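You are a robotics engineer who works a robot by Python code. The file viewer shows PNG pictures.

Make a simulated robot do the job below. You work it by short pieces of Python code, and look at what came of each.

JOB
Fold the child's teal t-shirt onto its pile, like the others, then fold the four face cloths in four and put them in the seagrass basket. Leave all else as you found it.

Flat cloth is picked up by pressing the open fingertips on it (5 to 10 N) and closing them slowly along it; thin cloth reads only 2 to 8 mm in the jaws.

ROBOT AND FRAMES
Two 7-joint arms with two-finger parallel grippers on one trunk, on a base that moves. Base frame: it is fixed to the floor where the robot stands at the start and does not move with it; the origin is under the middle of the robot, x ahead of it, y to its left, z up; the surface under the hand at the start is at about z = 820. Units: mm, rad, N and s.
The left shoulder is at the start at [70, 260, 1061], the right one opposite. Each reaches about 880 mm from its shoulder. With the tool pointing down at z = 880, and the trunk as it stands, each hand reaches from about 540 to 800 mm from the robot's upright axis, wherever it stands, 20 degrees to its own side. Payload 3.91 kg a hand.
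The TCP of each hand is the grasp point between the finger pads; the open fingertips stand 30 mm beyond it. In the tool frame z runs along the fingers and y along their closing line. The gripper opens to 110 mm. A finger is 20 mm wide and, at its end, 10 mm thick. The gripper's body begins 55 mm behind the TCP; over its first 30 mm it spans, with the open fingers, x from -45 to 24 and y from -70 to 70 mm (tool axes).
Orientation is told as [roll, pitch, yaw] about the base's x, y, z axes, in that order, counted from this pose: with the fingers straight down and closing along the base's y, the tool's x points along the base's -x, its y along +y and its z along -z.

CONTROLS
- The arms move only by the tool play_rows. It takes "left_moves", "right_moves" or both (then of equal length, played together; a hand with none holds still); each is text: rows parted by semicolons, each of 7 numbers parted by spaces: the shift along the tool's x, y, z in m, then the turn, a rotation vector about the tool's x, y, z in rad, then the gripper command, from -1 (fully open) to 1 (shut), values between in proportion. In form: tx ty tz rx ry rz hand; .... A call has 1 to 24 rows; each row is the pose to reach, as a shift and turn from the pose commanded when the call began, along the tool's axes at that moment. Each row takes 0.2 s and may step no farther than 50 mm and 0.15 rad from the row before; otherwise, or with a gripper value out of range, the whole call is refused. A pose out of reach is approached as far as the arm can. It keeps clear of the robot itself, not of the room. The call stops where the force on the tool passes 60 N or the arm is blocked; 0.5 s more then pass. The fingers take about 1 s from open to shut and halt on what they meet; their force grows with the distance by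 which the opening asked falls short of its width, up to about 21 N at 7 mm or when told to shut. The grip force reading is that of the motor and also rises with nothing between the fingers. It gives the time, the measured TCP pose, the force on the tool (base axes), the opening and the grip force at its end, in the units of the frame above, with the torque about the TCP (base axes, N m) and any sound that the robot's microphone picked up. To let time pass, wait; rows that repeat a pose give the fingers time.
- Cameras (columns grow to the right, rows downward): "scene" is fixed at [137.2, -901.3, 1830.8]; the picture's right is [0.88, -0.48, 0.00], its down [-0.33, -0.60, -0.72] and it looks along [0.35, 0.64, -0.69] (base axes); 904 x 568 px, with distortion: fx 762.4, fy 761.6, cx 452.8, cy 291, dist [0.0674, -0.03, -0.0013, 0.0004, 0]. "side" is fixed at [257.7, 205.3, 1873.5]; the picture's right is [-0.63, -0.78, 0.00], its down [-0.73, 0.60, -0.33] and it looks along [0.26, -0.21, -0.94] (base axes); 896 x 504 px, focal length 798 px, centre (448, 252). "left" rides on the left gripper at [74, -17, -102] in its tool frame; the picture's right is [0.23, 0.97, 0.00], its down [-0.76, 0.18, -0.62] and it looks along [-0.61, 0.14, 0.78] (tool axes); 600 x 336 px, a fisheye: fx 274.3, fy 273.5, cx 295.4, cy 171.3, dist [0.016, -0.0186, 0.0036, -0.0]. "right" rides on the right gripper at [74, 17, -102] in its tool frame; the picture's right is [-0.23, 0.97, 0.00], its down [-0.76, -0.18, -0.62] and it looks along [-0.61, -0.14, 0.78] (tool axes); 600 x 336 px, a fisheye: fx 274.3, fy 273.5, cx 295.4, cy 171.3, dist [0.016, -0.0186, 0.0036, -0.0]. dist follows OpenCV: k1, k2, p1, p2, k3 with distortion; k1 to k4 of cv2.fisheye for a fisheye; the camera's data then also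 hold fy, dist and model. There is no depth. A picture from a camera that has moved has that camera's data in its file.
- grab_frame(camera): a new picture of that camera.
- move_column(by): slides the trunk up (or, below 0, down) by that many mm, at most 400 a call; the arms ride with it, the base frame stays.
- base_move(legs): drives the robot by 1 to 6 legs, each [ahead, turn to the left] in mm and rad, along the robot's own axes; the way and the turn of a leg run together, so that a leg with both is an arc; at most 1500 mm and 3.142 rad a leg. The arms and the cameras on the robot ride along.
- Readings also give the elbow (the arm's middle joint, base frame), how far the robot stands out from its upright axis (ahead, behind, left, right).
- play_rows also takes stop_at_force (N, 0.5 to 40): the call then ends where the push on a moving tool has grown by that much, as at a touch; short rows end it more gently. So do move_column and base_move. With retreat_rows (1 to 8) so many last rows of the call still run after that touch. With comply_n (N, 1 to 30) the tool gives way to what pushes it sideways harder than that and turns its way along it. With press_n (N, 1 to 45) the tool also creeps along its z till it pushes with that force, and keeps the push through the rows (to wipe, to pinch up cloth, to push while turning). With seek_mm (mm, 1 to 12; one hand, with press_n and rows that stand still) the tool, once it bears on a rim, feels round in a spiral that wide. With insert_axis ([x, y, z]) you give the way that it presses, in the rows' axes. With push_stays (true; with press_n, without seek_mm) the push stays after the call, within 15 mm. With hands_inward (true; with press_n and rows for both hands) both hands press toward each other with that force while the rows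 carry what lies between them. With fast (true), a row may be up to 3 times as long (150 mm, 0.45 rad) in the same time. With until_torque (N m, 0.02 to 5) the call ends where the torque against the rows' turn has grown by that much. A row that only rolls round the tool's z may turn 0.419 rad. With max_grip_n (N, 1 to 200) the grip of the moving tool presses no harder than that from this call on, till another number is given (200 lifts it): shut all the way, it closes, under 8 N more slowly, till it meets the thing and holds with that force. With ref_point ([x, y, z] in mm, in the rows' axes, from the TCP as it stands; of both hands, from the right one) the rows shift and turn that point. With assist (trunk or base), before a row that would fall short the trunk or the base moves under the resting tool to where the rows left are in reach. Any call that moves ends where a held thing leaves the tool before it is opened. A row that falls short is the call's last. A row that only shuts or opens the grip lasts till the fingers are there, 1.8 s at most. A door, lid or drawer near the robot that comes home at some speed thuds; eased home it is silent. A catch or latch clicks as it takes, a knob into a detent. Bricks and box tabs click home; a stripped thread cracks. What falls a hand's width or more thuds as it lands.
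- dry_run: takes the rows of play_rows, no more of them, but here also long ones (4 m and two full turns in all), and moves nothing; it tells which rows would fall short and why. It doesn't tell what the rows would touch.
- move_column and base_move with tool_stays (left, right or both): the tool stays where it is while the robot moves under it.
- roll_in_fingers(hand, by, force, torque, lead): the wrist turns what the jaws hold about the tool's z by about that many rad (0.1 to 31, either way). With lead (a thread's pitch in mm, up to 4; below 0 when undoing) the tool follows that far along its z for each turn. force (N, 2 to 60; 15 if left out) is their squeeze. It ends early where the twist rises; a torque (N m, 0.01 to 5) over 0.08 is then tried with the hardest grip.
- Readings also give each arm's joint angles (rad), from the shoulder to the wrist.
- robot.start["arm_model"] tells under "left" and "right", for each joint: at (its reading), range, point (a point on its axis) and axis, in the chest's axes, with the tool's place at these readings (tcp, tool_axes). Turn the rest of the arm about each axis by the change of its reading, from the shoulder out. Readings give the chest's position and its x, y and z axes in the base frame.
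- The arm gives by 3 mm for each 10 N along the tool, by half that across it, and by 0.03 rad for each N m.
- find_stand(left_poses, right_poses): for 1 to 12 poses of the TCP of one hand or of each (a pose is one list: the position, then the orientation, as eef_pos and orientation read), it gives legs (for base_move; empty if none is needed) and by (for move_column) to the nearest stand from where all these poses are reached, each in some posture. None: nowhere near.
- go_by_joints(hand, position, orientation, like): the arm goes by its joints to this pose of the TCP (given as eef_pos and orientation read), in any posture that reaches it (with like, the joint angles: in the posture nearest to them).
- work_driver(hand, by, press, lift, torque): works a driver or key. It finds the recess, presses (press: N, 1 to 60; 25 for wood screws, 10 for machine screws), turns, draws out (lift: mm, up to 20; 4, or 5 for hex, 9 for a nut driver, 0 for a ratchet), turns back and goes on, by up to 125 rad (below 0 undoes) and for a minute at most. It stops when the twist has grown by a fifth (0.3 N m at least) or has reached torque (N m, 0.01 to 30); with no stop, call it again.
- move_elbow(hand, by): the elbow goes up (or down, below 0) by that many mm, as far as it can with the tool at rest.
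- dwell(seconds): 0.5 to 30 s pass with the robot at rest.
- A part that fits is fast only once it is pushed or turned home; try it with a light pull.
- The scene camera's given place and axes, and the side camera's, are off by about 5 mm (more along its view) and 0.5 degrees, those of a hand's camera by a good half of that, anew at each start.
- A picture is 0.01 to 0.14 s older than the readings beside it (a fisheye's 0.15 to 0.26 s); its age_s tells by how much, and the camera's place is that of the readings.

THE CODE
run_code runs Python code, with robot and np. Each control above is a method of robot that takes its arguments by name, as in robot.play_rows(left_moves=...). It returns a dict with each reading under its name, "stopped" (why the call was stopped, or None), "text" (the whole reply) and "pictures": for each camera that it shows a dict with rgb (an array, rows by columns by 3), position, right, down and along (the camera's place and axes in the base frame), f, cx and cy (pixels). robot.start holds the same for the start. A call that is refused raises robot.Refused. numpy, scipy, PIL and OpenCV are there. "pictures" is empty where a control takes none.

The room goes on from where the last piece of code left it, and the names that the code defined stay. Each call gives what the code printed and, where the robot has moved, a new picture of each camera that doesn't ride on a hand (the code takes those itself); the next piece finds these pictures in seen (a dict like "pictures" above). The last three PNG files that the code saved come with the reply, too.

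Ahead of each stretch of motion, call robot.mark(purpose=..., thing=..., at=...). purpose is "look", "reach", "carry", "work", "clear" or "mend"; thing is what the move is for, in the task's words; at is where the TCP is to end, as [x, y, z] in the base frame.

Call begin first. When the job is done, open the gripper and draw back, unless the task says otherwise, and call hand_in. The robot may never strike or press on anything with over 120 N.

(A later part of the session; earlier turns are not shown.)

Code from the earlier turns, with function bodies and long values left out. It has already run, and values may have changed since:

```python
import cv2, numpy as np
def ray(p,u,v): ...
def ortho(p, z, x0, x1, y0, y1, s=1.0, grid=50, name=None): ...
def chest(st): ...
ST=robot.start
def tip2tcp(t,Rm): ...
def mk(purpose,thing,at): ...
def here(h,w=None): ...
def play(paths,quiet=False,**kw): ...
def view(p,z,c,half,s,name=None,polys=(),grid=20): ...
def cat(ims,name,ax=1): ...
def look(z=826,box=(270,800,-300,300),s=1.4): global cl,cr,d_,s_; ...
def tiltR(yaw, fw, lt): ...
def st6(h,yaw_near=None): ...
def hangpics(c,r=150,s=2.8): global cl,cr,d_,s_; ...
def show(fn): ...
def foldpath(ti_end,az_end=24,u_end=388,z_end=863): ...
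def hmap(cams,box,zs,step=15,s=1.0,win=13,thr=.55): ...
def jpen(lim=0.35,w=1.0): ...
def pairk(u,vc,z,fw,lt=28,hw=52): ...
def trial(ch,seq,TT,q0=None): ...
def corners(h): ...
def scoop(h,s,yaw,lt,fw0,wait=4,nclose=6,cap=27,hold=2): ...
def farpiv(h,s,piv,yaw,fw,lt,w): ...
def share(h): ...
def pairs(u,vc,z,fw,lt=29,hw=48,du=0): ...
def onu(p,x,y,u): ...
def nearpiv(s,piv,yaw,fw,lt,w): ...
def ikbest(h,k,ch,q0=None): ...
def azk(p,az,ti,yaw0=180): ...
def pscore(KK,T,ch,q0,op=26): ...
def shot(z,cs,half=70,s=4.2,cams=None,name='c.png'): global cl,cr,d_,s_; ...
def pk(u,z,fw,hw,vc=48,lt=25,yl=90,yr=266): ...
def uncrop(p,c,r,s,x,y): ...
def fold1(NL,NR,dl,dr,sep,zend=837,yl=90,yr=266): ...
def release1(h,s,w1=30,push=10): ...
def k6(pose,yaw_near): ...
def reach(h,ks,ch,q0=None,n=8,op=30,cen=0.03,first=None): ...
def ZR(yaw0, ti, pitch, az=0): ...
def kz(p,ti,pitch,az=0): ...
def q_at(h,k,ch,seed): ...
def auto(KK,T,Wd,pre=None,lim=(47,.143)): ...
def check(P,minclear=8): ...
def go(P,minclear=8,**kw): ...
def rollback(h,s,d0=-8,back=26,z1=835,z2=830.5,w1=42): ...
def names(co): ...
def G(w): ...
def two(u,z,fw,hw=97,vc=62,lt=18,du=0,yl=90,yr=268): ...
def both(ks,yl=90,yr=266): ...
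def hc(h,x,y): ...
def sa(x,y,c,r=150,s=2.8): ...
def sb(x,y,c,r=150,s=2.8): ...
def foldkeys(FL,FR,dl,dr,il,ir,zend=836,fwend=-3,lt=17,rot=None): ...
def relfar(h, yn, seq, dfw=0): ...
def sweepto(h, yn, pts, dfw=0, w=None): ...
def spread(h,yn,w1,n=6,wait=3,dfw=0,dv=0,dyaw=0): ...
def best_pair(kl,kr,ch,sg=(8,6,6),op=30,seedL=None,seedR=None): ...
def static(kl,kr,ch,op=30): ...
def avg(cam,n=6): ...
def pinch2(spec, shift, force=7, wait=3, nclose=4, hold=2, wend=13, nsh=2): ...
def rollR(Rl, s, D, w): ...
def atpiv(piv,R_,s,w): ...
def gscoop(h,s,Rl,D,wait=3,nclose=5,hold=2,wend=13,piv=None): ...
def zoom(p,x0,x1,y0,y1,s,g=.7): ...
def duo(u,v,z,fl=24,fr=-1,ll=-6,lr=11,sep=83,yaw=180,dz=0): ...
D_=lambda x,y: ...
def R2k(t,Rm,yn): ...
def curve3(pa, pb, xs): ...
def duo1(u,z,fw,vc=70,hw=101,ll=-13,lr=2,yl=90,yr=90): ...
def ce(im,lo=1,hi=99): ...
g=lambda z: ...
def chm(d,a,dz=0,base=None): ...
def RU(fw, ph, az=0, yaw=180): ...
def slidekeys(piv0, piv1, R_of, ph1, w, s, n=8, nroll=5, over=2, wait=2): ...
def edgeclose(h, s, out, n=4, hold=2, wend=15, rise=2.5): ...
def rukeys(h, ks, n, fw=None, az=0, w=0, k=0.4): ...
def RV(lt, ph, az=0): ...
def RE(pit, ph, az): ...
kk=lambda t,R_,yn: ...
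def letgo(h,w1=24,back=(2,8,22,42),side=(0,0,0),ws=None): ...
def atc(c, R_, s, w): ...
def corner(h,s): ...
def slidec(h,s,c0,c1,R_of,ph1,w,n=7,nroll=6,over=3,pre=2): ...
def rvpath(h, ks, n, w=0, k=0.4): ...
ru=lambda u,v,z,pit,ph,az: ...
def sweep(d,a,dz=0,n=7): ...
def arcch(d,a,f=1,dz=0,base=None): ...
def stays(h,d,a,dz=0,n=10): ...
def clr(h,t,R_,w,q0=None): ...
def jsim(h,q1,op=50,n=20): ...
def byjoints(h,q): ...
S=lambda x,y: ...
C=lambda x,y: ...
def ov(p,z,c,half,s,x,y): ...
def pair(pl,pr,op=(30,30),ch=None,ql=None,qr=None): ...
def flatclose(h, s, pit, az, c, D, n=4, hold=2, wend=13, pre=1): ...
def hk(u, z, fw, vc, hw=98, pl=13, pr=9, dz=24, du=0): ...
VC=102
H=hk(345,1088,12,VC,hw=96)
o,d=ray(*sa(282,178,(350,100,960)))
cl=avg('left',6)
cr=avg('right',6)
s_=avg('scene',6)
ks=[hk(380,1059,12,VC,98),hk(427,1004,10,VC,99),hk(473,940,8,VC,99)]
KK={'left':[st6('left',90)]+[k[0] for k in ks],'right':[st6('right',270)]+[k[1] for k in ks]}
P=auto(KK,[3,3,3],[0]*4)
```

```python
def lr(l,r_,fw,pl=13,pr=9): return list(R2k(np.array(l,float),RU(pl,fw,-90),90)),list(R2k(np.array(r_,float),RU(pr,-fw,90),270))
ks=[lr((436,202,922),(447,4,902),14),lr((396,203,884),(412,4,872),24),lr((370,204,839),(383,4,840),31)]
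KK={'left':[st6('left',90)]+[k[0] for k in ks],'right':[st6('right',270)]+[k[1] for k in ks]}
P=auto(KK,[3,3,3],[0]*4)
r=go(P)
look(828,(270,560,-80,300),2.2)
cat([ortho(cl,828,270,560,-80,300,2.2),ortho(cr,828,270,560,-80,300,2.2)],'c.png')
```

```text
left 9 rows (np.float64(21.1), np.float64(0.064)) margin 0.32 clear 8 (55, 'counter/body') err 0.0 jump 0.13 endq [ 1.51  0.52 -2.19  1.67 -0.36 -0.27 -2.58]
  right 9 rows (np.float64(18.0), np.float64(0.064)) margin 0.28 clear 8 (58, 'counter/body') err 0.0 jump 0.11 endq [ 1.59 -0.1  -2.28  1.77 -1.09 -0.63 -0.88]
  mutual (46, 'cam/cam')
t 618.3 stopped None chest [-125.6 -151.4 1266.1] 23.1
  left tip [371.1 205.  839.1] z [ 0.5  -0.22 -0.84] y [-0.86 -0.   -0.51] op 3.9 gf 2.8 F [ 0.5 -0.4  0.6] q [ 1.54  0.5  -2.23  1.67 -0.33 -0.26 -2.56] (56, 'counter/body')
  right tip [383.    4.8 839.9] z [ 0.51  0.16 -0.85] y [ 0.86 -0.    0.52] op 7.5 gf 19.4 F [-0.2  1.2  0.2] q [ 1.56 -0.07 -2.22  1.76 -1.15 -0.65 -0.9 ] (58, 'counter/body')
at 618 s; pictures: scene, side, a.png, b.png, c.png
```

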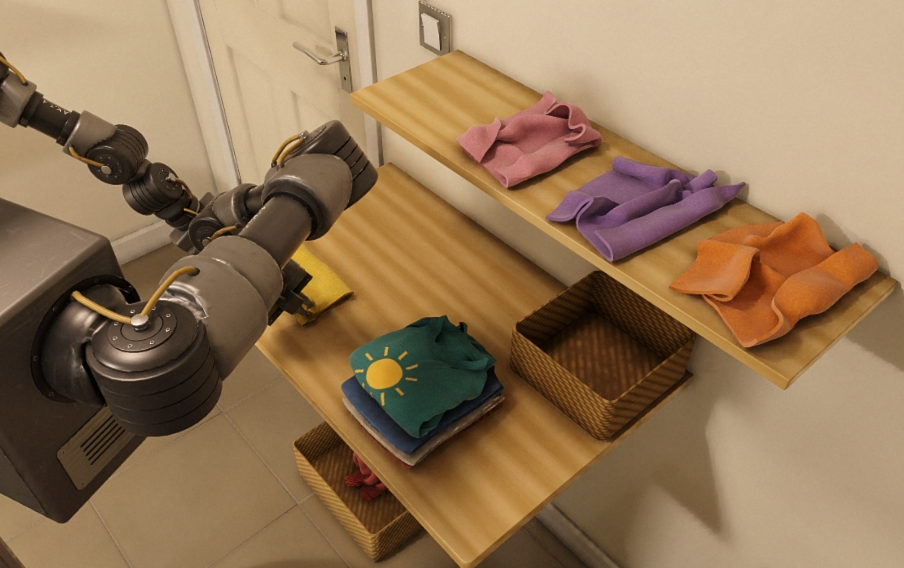

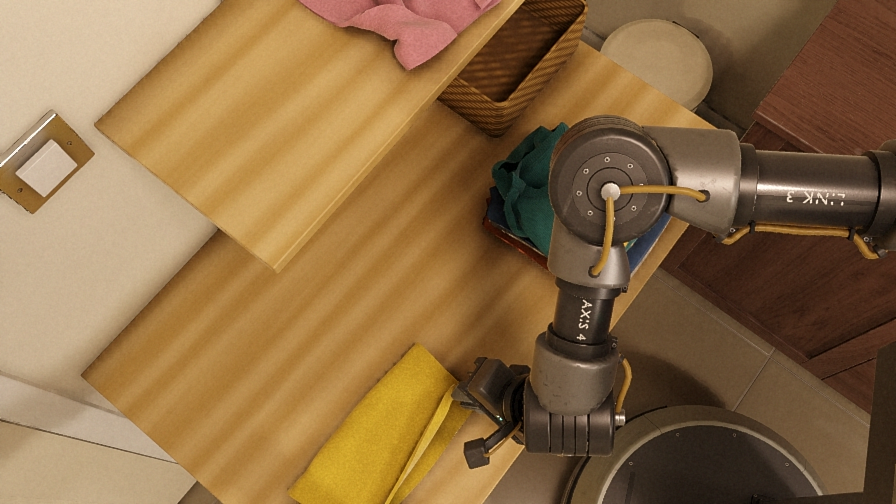

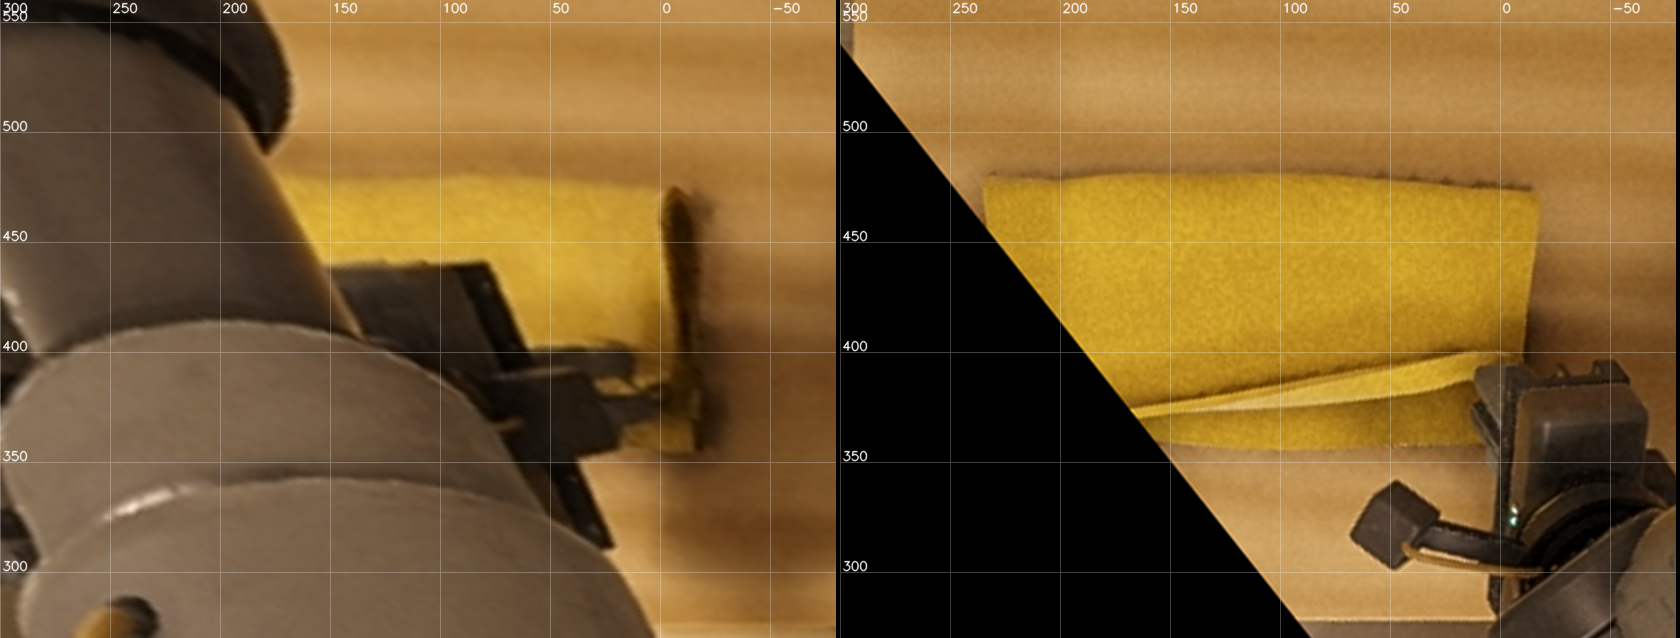

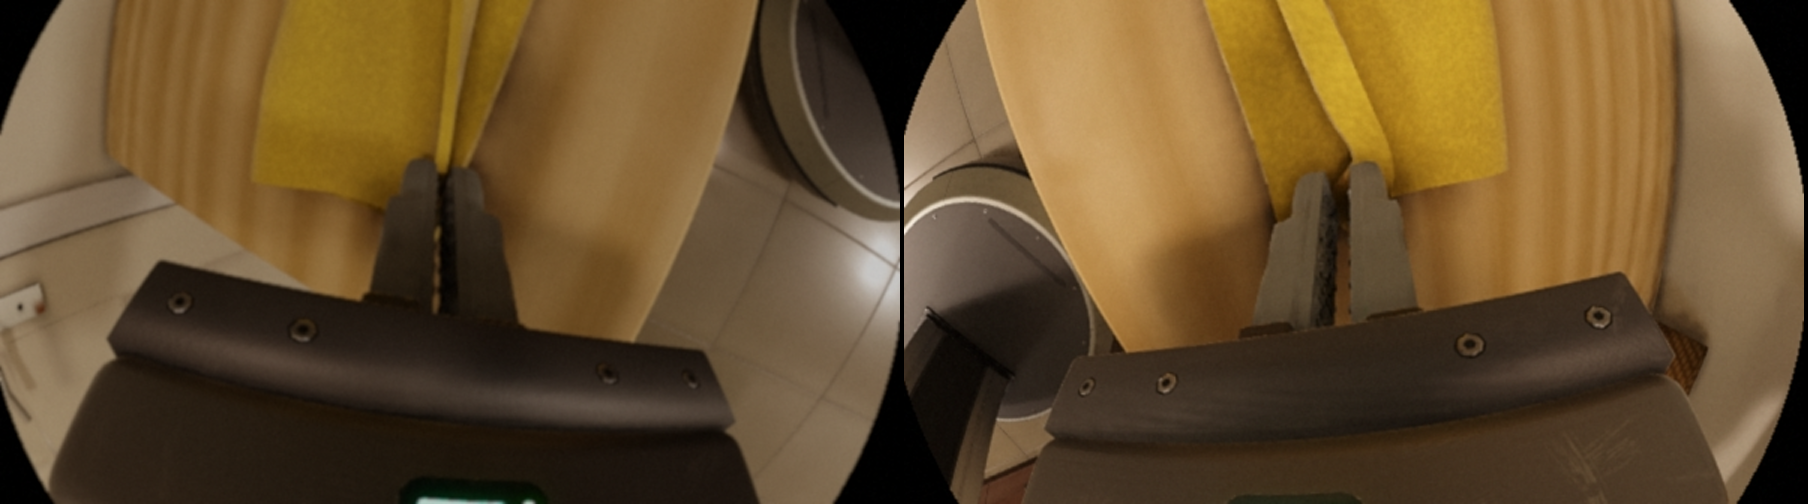

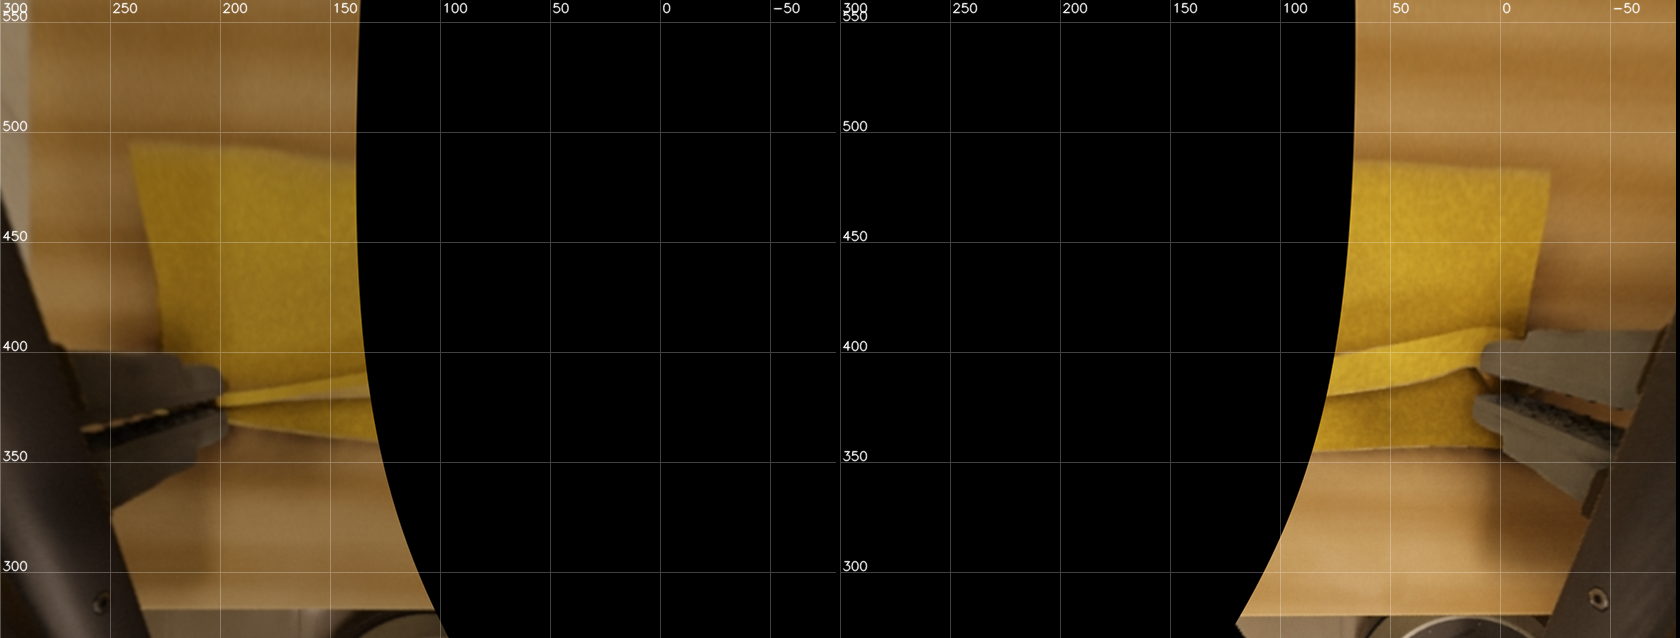

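```python
mk('clear','yellow face cloth',[350,0,890])
P={'left':letgo('left',22,back=(1,6,18,34)),'right':letgo('right',24,back=(0,4,14,30))}
r=go(P)
look(830,(270,560,-80,300),2.2)
cat([ortho(cl,830,270,560,-80,300,2.2),ortho(cr,830,270,560,-80,300,2.2)],'c.png')
```

```text
left 4 rows (np.float64(16.0), np.float64(0.0)) margin 0.34 clear 0 (56, 'counter/body') err 0.0 jump 0.05 endq [ 1.59  0.57 -2.21  1.78 -0.39 -0.28 -2.54]
  right 4 rows (np.float64(16.0), np.float64(0.0)) margin 0.23 clear 0 (58, 'counter/body') err 0.0 jump 0.06 endq [ 1.6  -0.08 -2.19  1.85 -1.24 -0.63 -0.79]
  mutual (46, 'cam/cam')
t 620.1 stopped None chest [-126.1 -151.1 1266. ] 23.1
  left tip [353.4 212.1 867.1] z [ 0.5  -0.22 -0.84] y [-0.86 -0.   -0.51] op 21.8 gf 0.1 F [0.5 1.  0.2] q [ 1.6   0.56 -2.23  1.78 -0.37 -0.28 -2.53] (84, 'counter/body')
  right tip [367.6  -0.3 866. ] z [ 0.51  0.16 -0.85] y [ 0.86 -0.    0.52] op 23.5 gf 0.1 F [ 0.   0.  -0.2] q [ 1.61 -0.08 -2.19  1.86 -1.24 -0.64 -0.78] (84, 'counter/body')
at 620 s; pictures: scene, side, a.png, b.png, c.png
```

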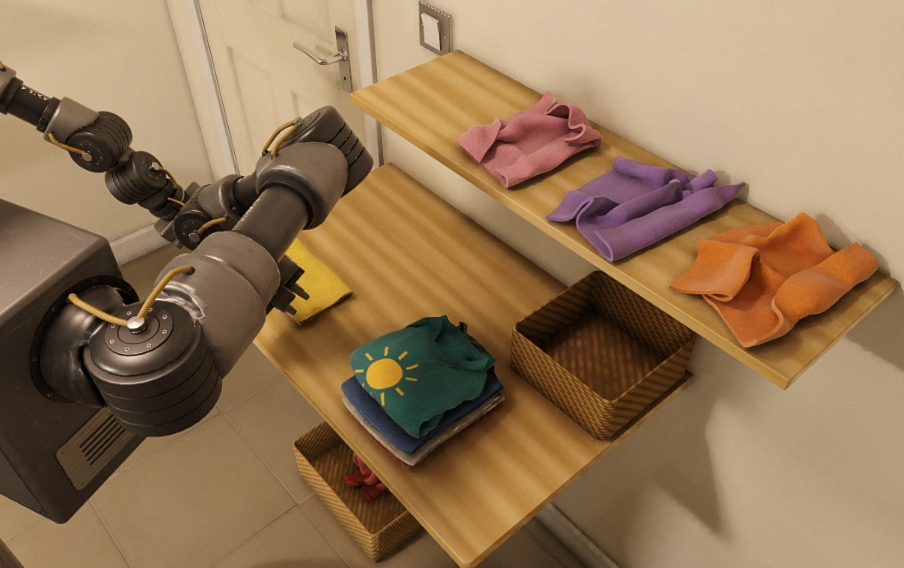

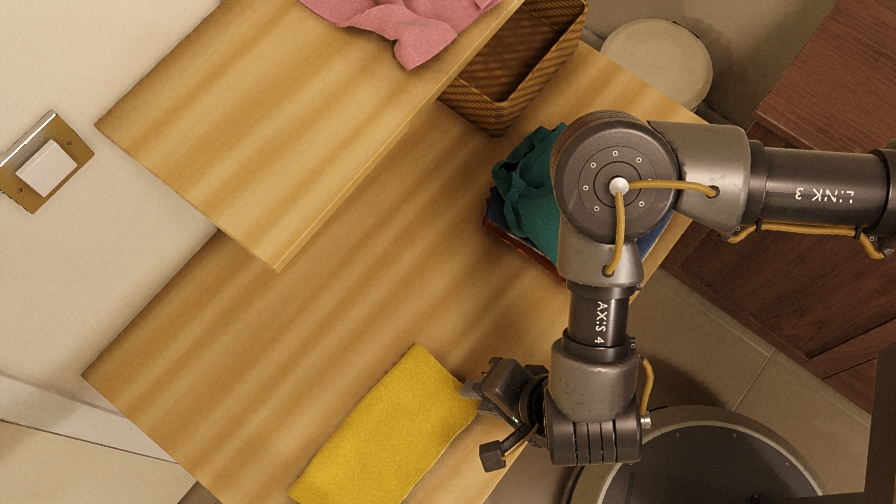

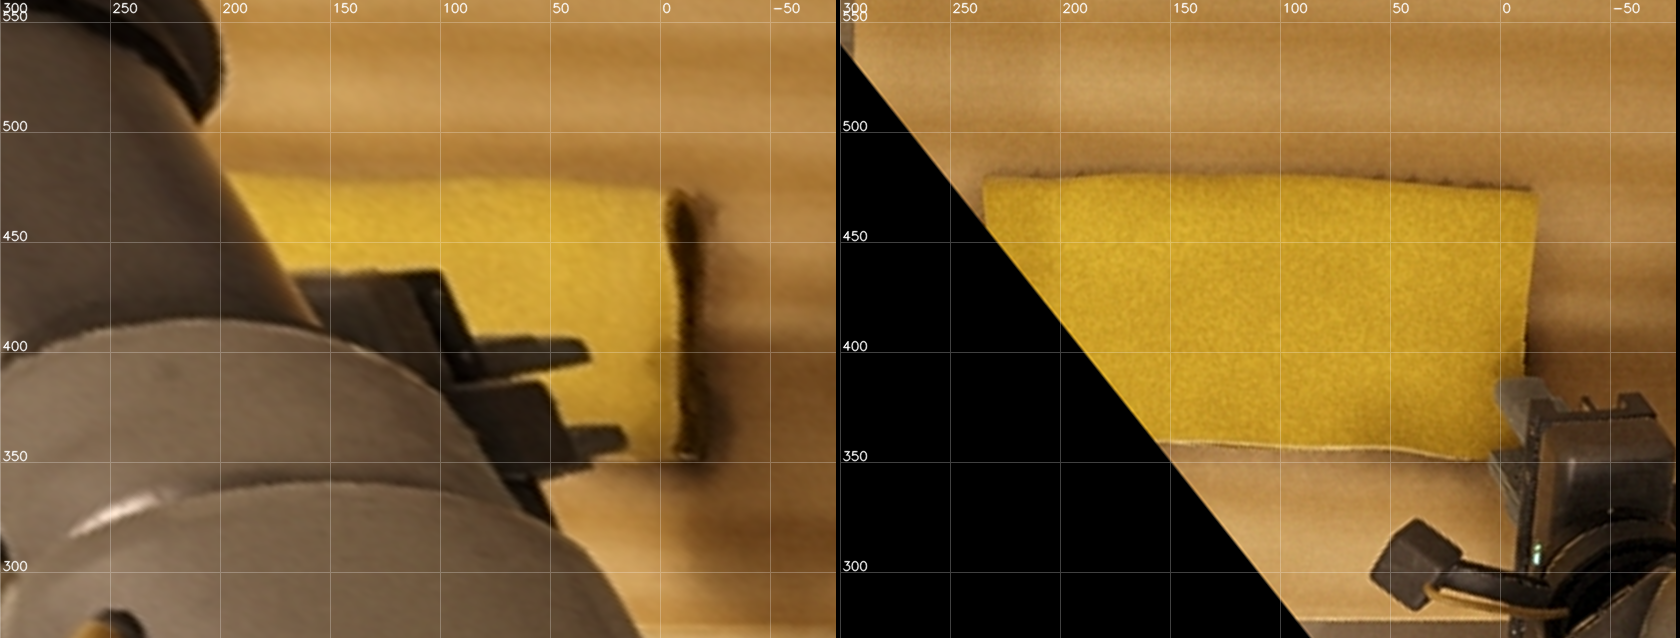

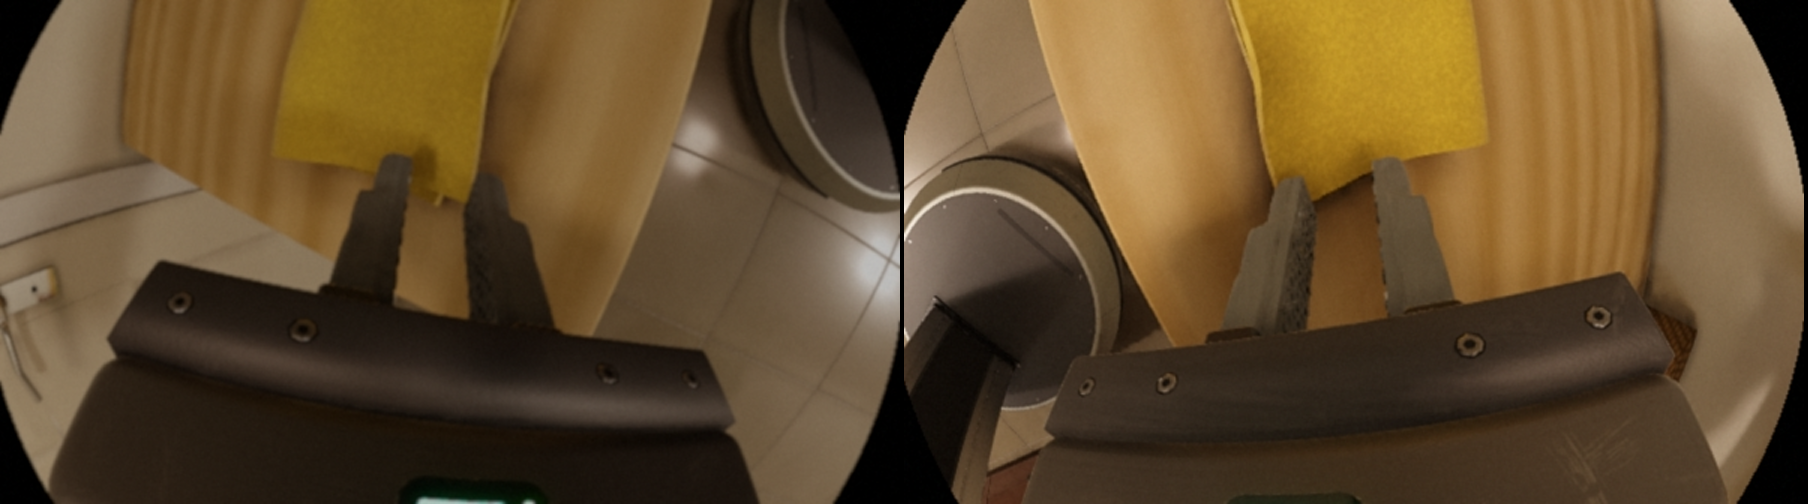

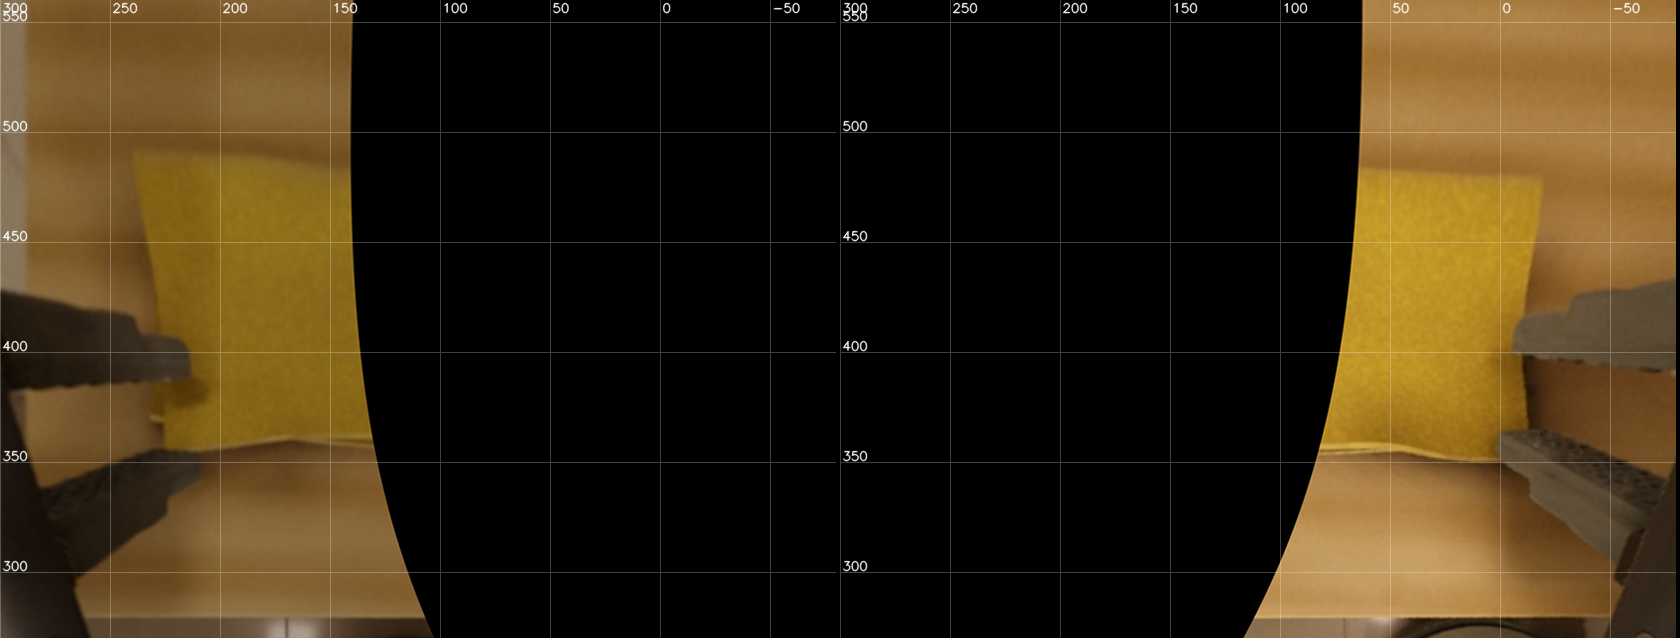

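```python
FW2=20; W2=46; R2=RU(FW2,0,0)
c2=np.array([416,198,838.]); t2=atc(c2,R2,+1,W2)
kl=[st6('left',90),[378,224,892,125,22,-12],list(R2k(t2+[-8,2,22],RU(FW2,0,-10),170)),list(R2k(t2,R2,180))]
kr=[st6('right',270),[375,-50,930,262,26,16],[395,-125,980,245,24,26],[405,-160,990,236,24,28]]
P=auto({'left':kl,'right':kr},[4,5,2],{'left':[22,34,W2,W2],'right':[24,36,50,50]})
print(check(P))
pair(([410,104,848],RU(FW2,31,0)),(kr[-1][:3],tiltR(*kr[-1][3:])),ql=np.array([1.5,0.1,-1.9,1.1,-1.0,-0.1,-1.0]))
for ph in (-36,-42):
    R_=RU(FW2,ph,0); print(ph,reach('left',[list(R2k(t2,R2,180)),list(R2k(atc([416,290,826],R_,+1,W2),R_,180))],chest(ST)))
```

```text
left 15 rows (np.float64(13.2), np.float64(0.12)) margin 0.37 clear 14 (77, 'counter/finger') err 0.0 jump 0.13 endq [ 1.46  0.29 -1.92  1.3  -0.88 -0.21 -0.98]
  right 15 rows (np.float64(20.5), np.float64(0.09)) margin 0.12 clear 8 (95, 'pile/body') err 0.0 jump 0.1 endq [ 1.82  0.82 -2.06  2.39 -0.88 -0.61 -0.76]
  mutual (72, 'cam/cam')
True
   left m 0.03 e 0.0 (58, 'counter/body') [ 1.4  -0.25 -2.    1.14 -1.43 -0.57 -0.56]
   right m 0.12 e 0.0 (113, 'pile/body') [ 1.82  0.82 -2.05  2.39 -0.88 -0.61 -0.76]
   mutual (76, 'w5/body')
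-36 ([(0.4, 0, (77, 'counter/finger')), (0.48, 0, (61, 'counter/finger'))], array([ 1.27,  0.32, -1.91,  0.51, -0.67,  0.83, -1.34]))
-42 ([(0.4, 0, (77, 'counter/finger')), (0.24, 0, (60, 'counter/finger'))], array([ 1.22,  0.24, -2.04,  0.28, -0.51,  1.11, -1.21]))
at 620 s; pictures: none, as the robot has not moved
```

```python
mk('reach','yellow face cloth',tip2tcp(t2,R2))
r=go(P)
print(corner('left',+1).round(1))
shot(830,[('left',(420,200)),('right',(420,200))],half=80,s=4.5)
```

```text
left 15 rows (np.float64(13.2), np.float64(0.12)) margin 0.37 clear 14 (77, 'counter/finger') err 0.0 jump 0.13 endq [ 1.46  0.29 -1.92  1.3  -0.88 -0.21 -0.98]
  right 15 rows (np.float64(20.5), np.float64(0.09)) margin 0.12 clear 8 (95, 'pile/body') err 0.0 jump 0.1 endq [ 1.82  0.82 -2.06  2.39 -0.88 -0.61 -0.76]
  mutual (72, 'cam/cam')
t 624.0 stopped None chest [-125.6 -152.  1266.4] 23.1
  left tip [425.9 220.4 842.2] z [ 0.35  0.01 -0.94] y [-0.   -1.   -0.01] op 46.9 gf 0.0 F [0.2 0.2 0.1] q [ 1.44  0.3  -1.88  1.31 -0.91 -0.24 -1.  ] (77, 'counter/finger')
  right tip [ 405.5 -160.7  989.9] z [ 0.37  0.43 -0.82] y [ 0.82 -0.57  0.06] op 50.4 gf 0.0 F [ 0.2 -0.  -0.4] q [ 1.78  0.83 -1.99  2.39 -0.94 -0.61 -0.75] (113, 'pile/body')
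[416.5 197.  838.5]
at 624 s; pictures: scene, side, c.png, b.png
```

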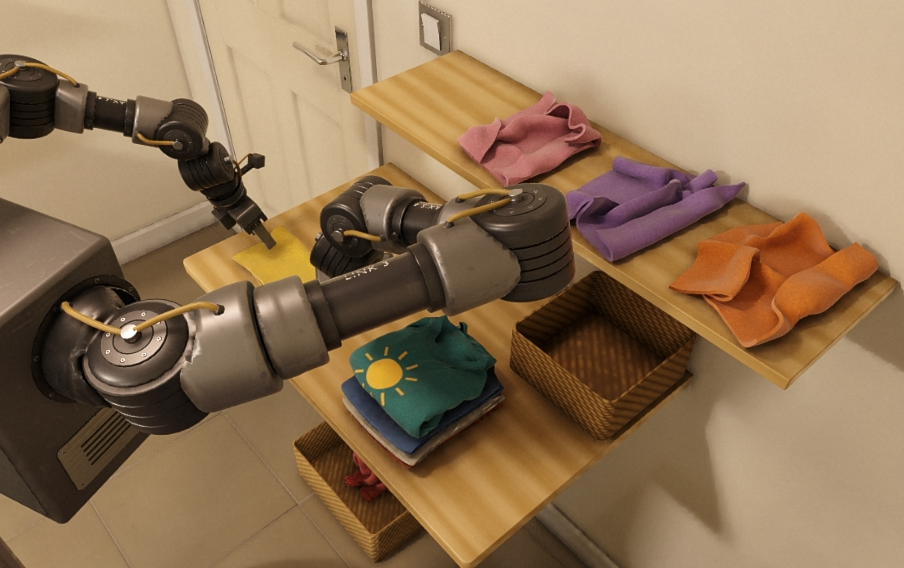

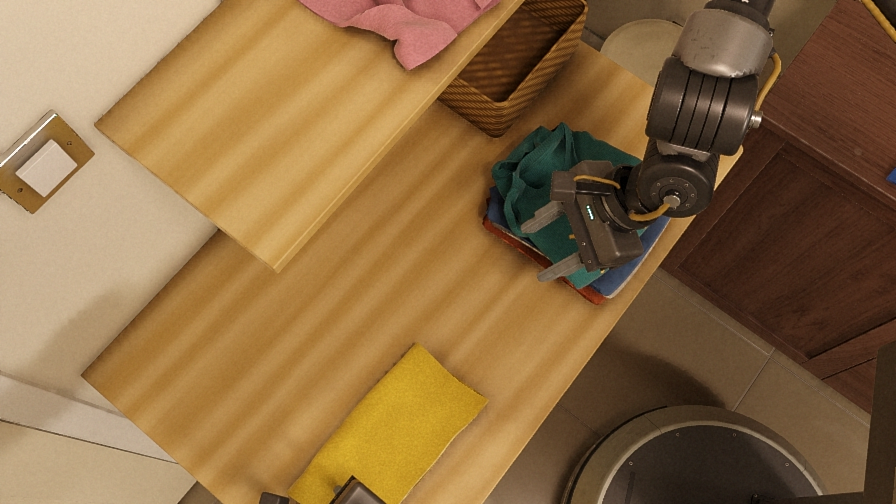

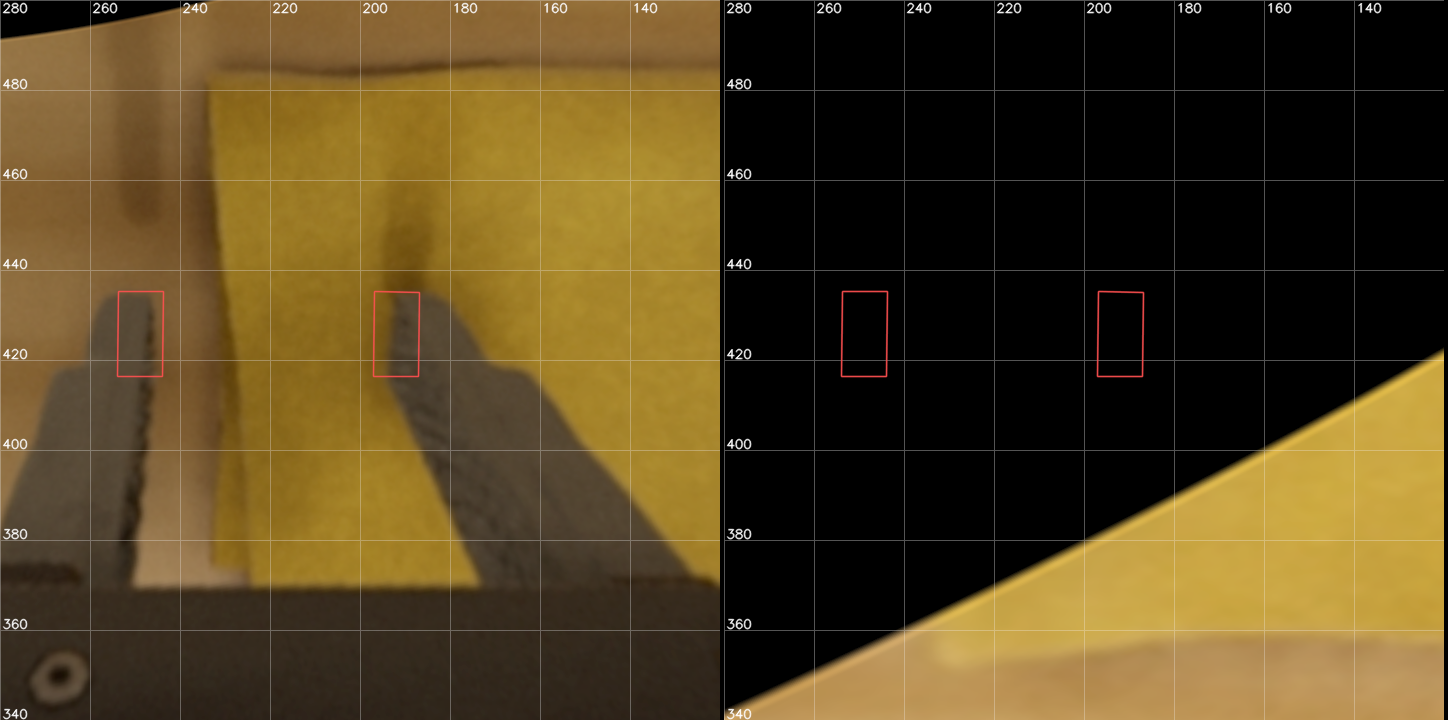

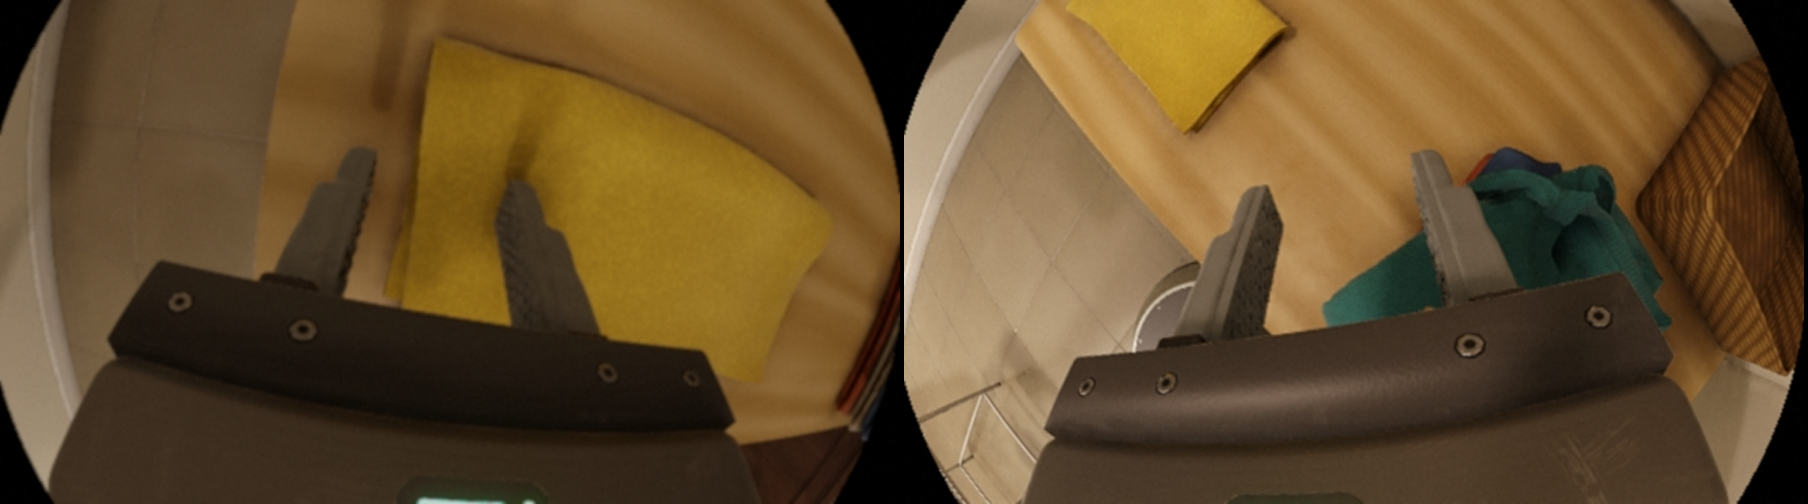

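```python
def edgeclose2(h,s,wc,wt,back,hold=2):
    # finger s stays till the other meets the rim at opening wc; then the hand draws back along its fingers as the rim bends up
    t,Rm,w0=here(h); pv=t+Rm[:,1]*s*w0/2; p=[]
    ws=list(np.linspace(w0,wc,3)[1:])+list(np.linspace(wc,wt+8,3)[1:])
    for w in ws: p.append((atpiv(pv-Rm[:,2]*back*np.clip((wc-w)/(wc-wt),0,1),Rm,s,w),Rm,w))
    return p+[(atpiv(pv-Rm[:,2]*back,Rm,s,wt),Rm,0)]*(1+hold)
p=slidec('left',+1,[414,197,828],[414,290,826.5],lambda ph:RU(FW2,ph,0),-39,W2,n=6,nroll=5,over=2,pre=1)
for t,Rm,w in p: print((t-Rm[:,1]*w/2-Rm[:,0]*10).round(0),end='')
r=go({'left':p},press_n=3)
print(corner('left',+1).round(1))
cl=avg('left',3)
a1=zoom(cl,150,450,0,240,2.8,.8)
if r['stopped'] is None and 285<corner('left',+1)[1]<296:
    r=play({'left':edgeclose2('left',+1,28,6,9)})
cl=avg('left',3); d_=avg('side',2); s_=avg('scene',2)
cat([a1,zoom(cl,150,450,0,240,2.8,.8)],'b.png')
cat([view(d_,828,(420,170),130,3),view(s_,828,(420,170),130,3)],'a.png')
```

```text
[414. 243. 828.][414. 243. 828.][414. 254. 828.][414. 271. 828.][414. 290. 827.][414. 308. 827.][414. 324. 820.][414. 334. 814.][414. 332. 808.][414. 329. 803.][414. 326. 798.]  left 11 rows (np.float64(20.8), np.float64(0.136)) margin 0.38 clear 10 (63, 'counter/finger') err 0.0 jump 0.3 endq [ 1.25  0.29 -1.94  0.41 -0.65  0.95 -1.33]
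  mutual (316, 'body/finger')
t 626.7 stopped None chest [-125.4 -151.8 1266.4] 23.1
  left tip [423.5 311.8 813.8] z [ 0.34 -0.6  -0.73] y [-0.   -0.77  0.64] op 47.1 gf 0.1 F [1.  2.  2.5] q [ 1.24  0.28 -1.98  0.37 -0.61  1.   -1.31] (63, 'counter/finger')
  right tip [ 405.6 -160.3  989.9] z [ 0.37  0.43 -0.82] y [ 0.82 -0.57  0.06] op 50.4 gf 0.1 F [ 0.2 -0.1 -0.2] q [ 1.78  0.83 -1.99  2.39 -0.94 -0.61 -0.75] (113, 'pile/body')
[414.  291.5 826.2]
t 628.4 stopped None chest [-125.7 -151.7 1266.4] 23.1
  left tip [420.6 300.4 832.8] z [ 0.34 -0.6  -0.73] y [-0.   -0.77  0.64] op 7.5 gf 16.4 F [0.6 1.4 2.4] q [ 1.28  0.37 -1.82  0.58 -0.75  0.81 -1.38] (69, 'counter/finger')
  right tip [ 405.4 -160.2  990. ] z [ 0.37  0.43 -0.82] y [ 0.82 -0.57  0.06] op 50.4 gf 0.0 F [ 0.2 -0.  -0.1] q [ 1.78  0.83 -1.99  2.39 -0.94 -0.61 -0.75] (113, 'pile/body')
at 628 s; pictures: scene, side, b.png, a.png
```

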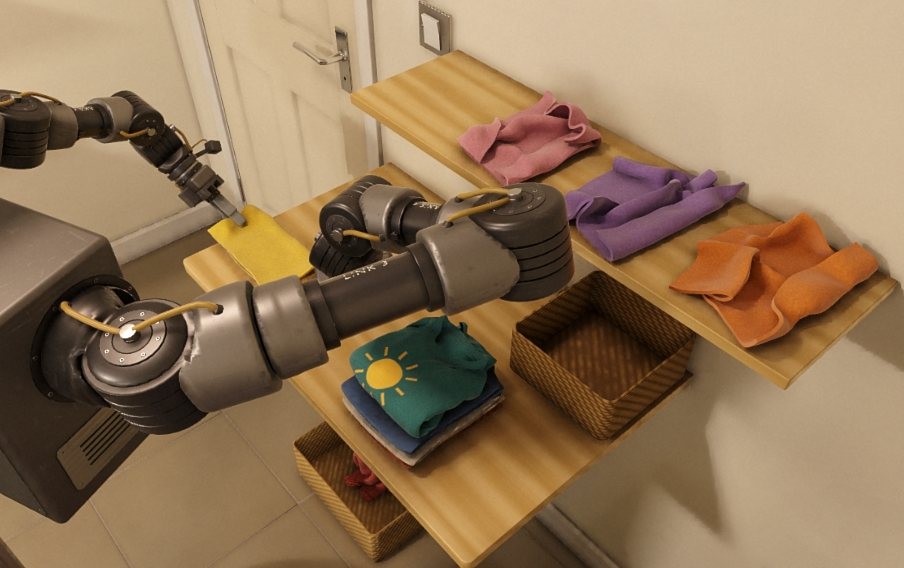

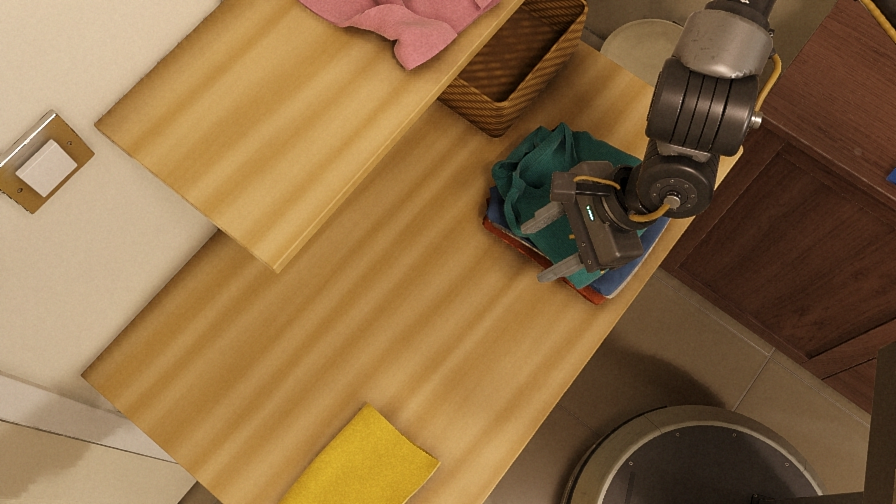

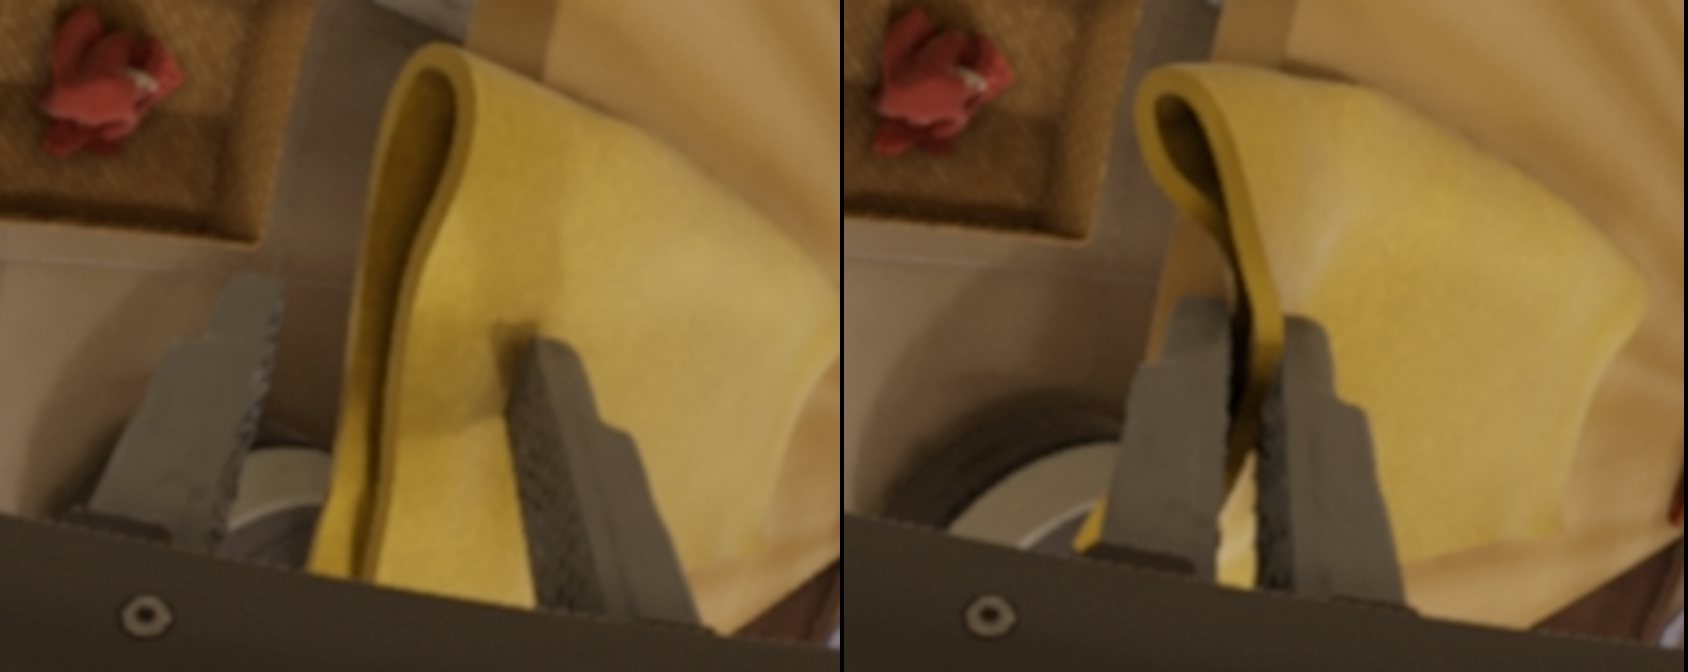

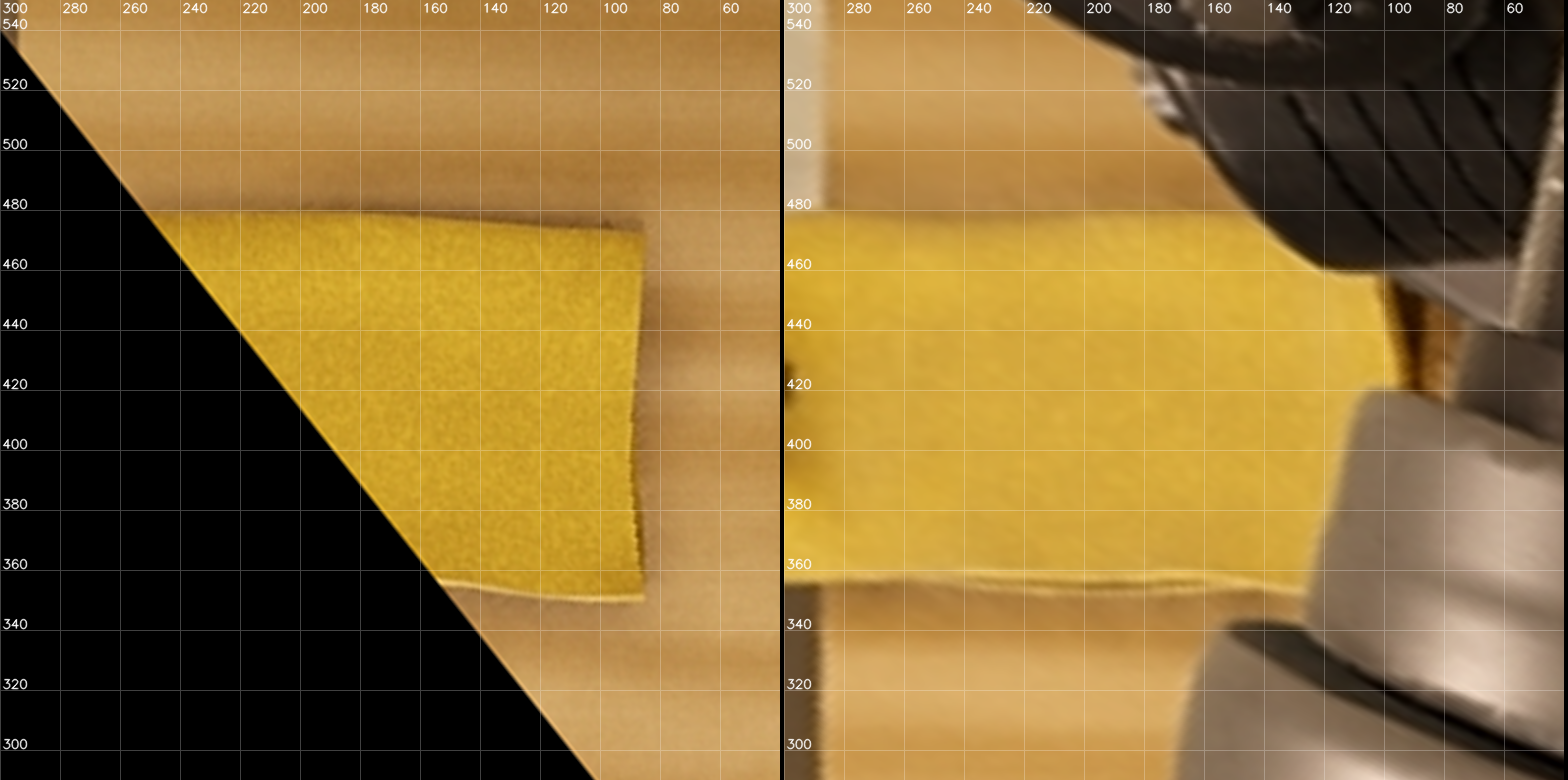

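```python
mk('work','yellow face cloth',[404,96,872])
p=rukeys('left',[(420,290,866,-34,0),(419,260,908,-19,0),(418,213,926,-2,-1),(416,167,913,13,-1),(415,131,882,25,-2),(414,110,848,30,-2)],15)
r=go({'left':p})
cl=avg('left',3); a1=zoom(cl,100,500,0,260,2.2,.8)
if r['stopped'] is None and ST['left_opening']>4:
    mk('clear','yellow face cloth',[395,65,900])
    r=go({'left':letgo('left',side=(6,-12,-4))})
cl=avg('left',3); d_=avg('side',3)
cat([a1,zoom(cl,100,500,0,260,2.2,.8)],'b.png')
cat([view(d_,838,(420,150),100,3.8),view(cl,838,(420,150),100,3.8)],'a.png')
```

```text
left 15 rows (np.float64(22.1), np.float64(0.102)) margin 0.11 clear 14 (60, 'counter/body') err 0.0 jump 0.17 endq [ 1.45 -0.23 -2.08  1.2  -1.35 -0.51 -0.57]
  mutual (88, 'w5/body')
t 631.9 stopped None chest [-125.9 -151.3 1265.2] 23.1
  left tip [414.1 110.6 847.9] z [ 0.36  0.46 -0.81] y [-0.03 -0.86 -0.5 ] op 6.9 gf 14.6 F [-0.2  0.4  0.5] q [ 1.48 -0.26 -2.15  1.21 -1.31 -0.45 -0.53] (59, 'counter/body')
  right tip [ 405.2 -159.9  990.1] z [ 0.37  0.43 -0.82] y [ 0.82 -0.58  0.06] op 50.4 gf 0.1 F [ 0.2  0.1 -0.3] q [ 1.79  0.83 -2.    2.4  -0.93 -0.6  -0.74] (113, 'pile/body')
  left 4 rows (np.float64(21.1), np.float64(0.0)) margin 0.08 clear 0 (61, 'counter/body') err 0.0 jump 0.05 endq [ 1.55 -0.31 -2.12  1.27 -1.39 -0.4  -0.43]
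  mutual (60, 'w5/body')
t 633.3 stopped None chest [-125.6 -151.3 1265.1] 23.1
  left tip [405.1  79.5 876.5] z [ 0.36  0.46 -0.81] y [-0.03 -0.86 -0.5 ] op 23.9 gf 0.1 F [-0.4 -0.2 -0.3] q [ 1.53 -0.3  -2.09  1.26 -1.41 -0.42 -0.44] (88, 'counter/body')
  right tip [ 405.4 -159.9  989.9] z [ 0.37  0.43 -0.82] y [ 0.82 -0.57  0.06] op 50.4 gf 0.1 F [ 0.4  0.  -0.2] q [ 1.79  0.83 -2.    2.4  -0.93 -0.6  -0.74] (113, 'pile/body')
at 633 s; pictures: scene, side, b.png, a.png
```

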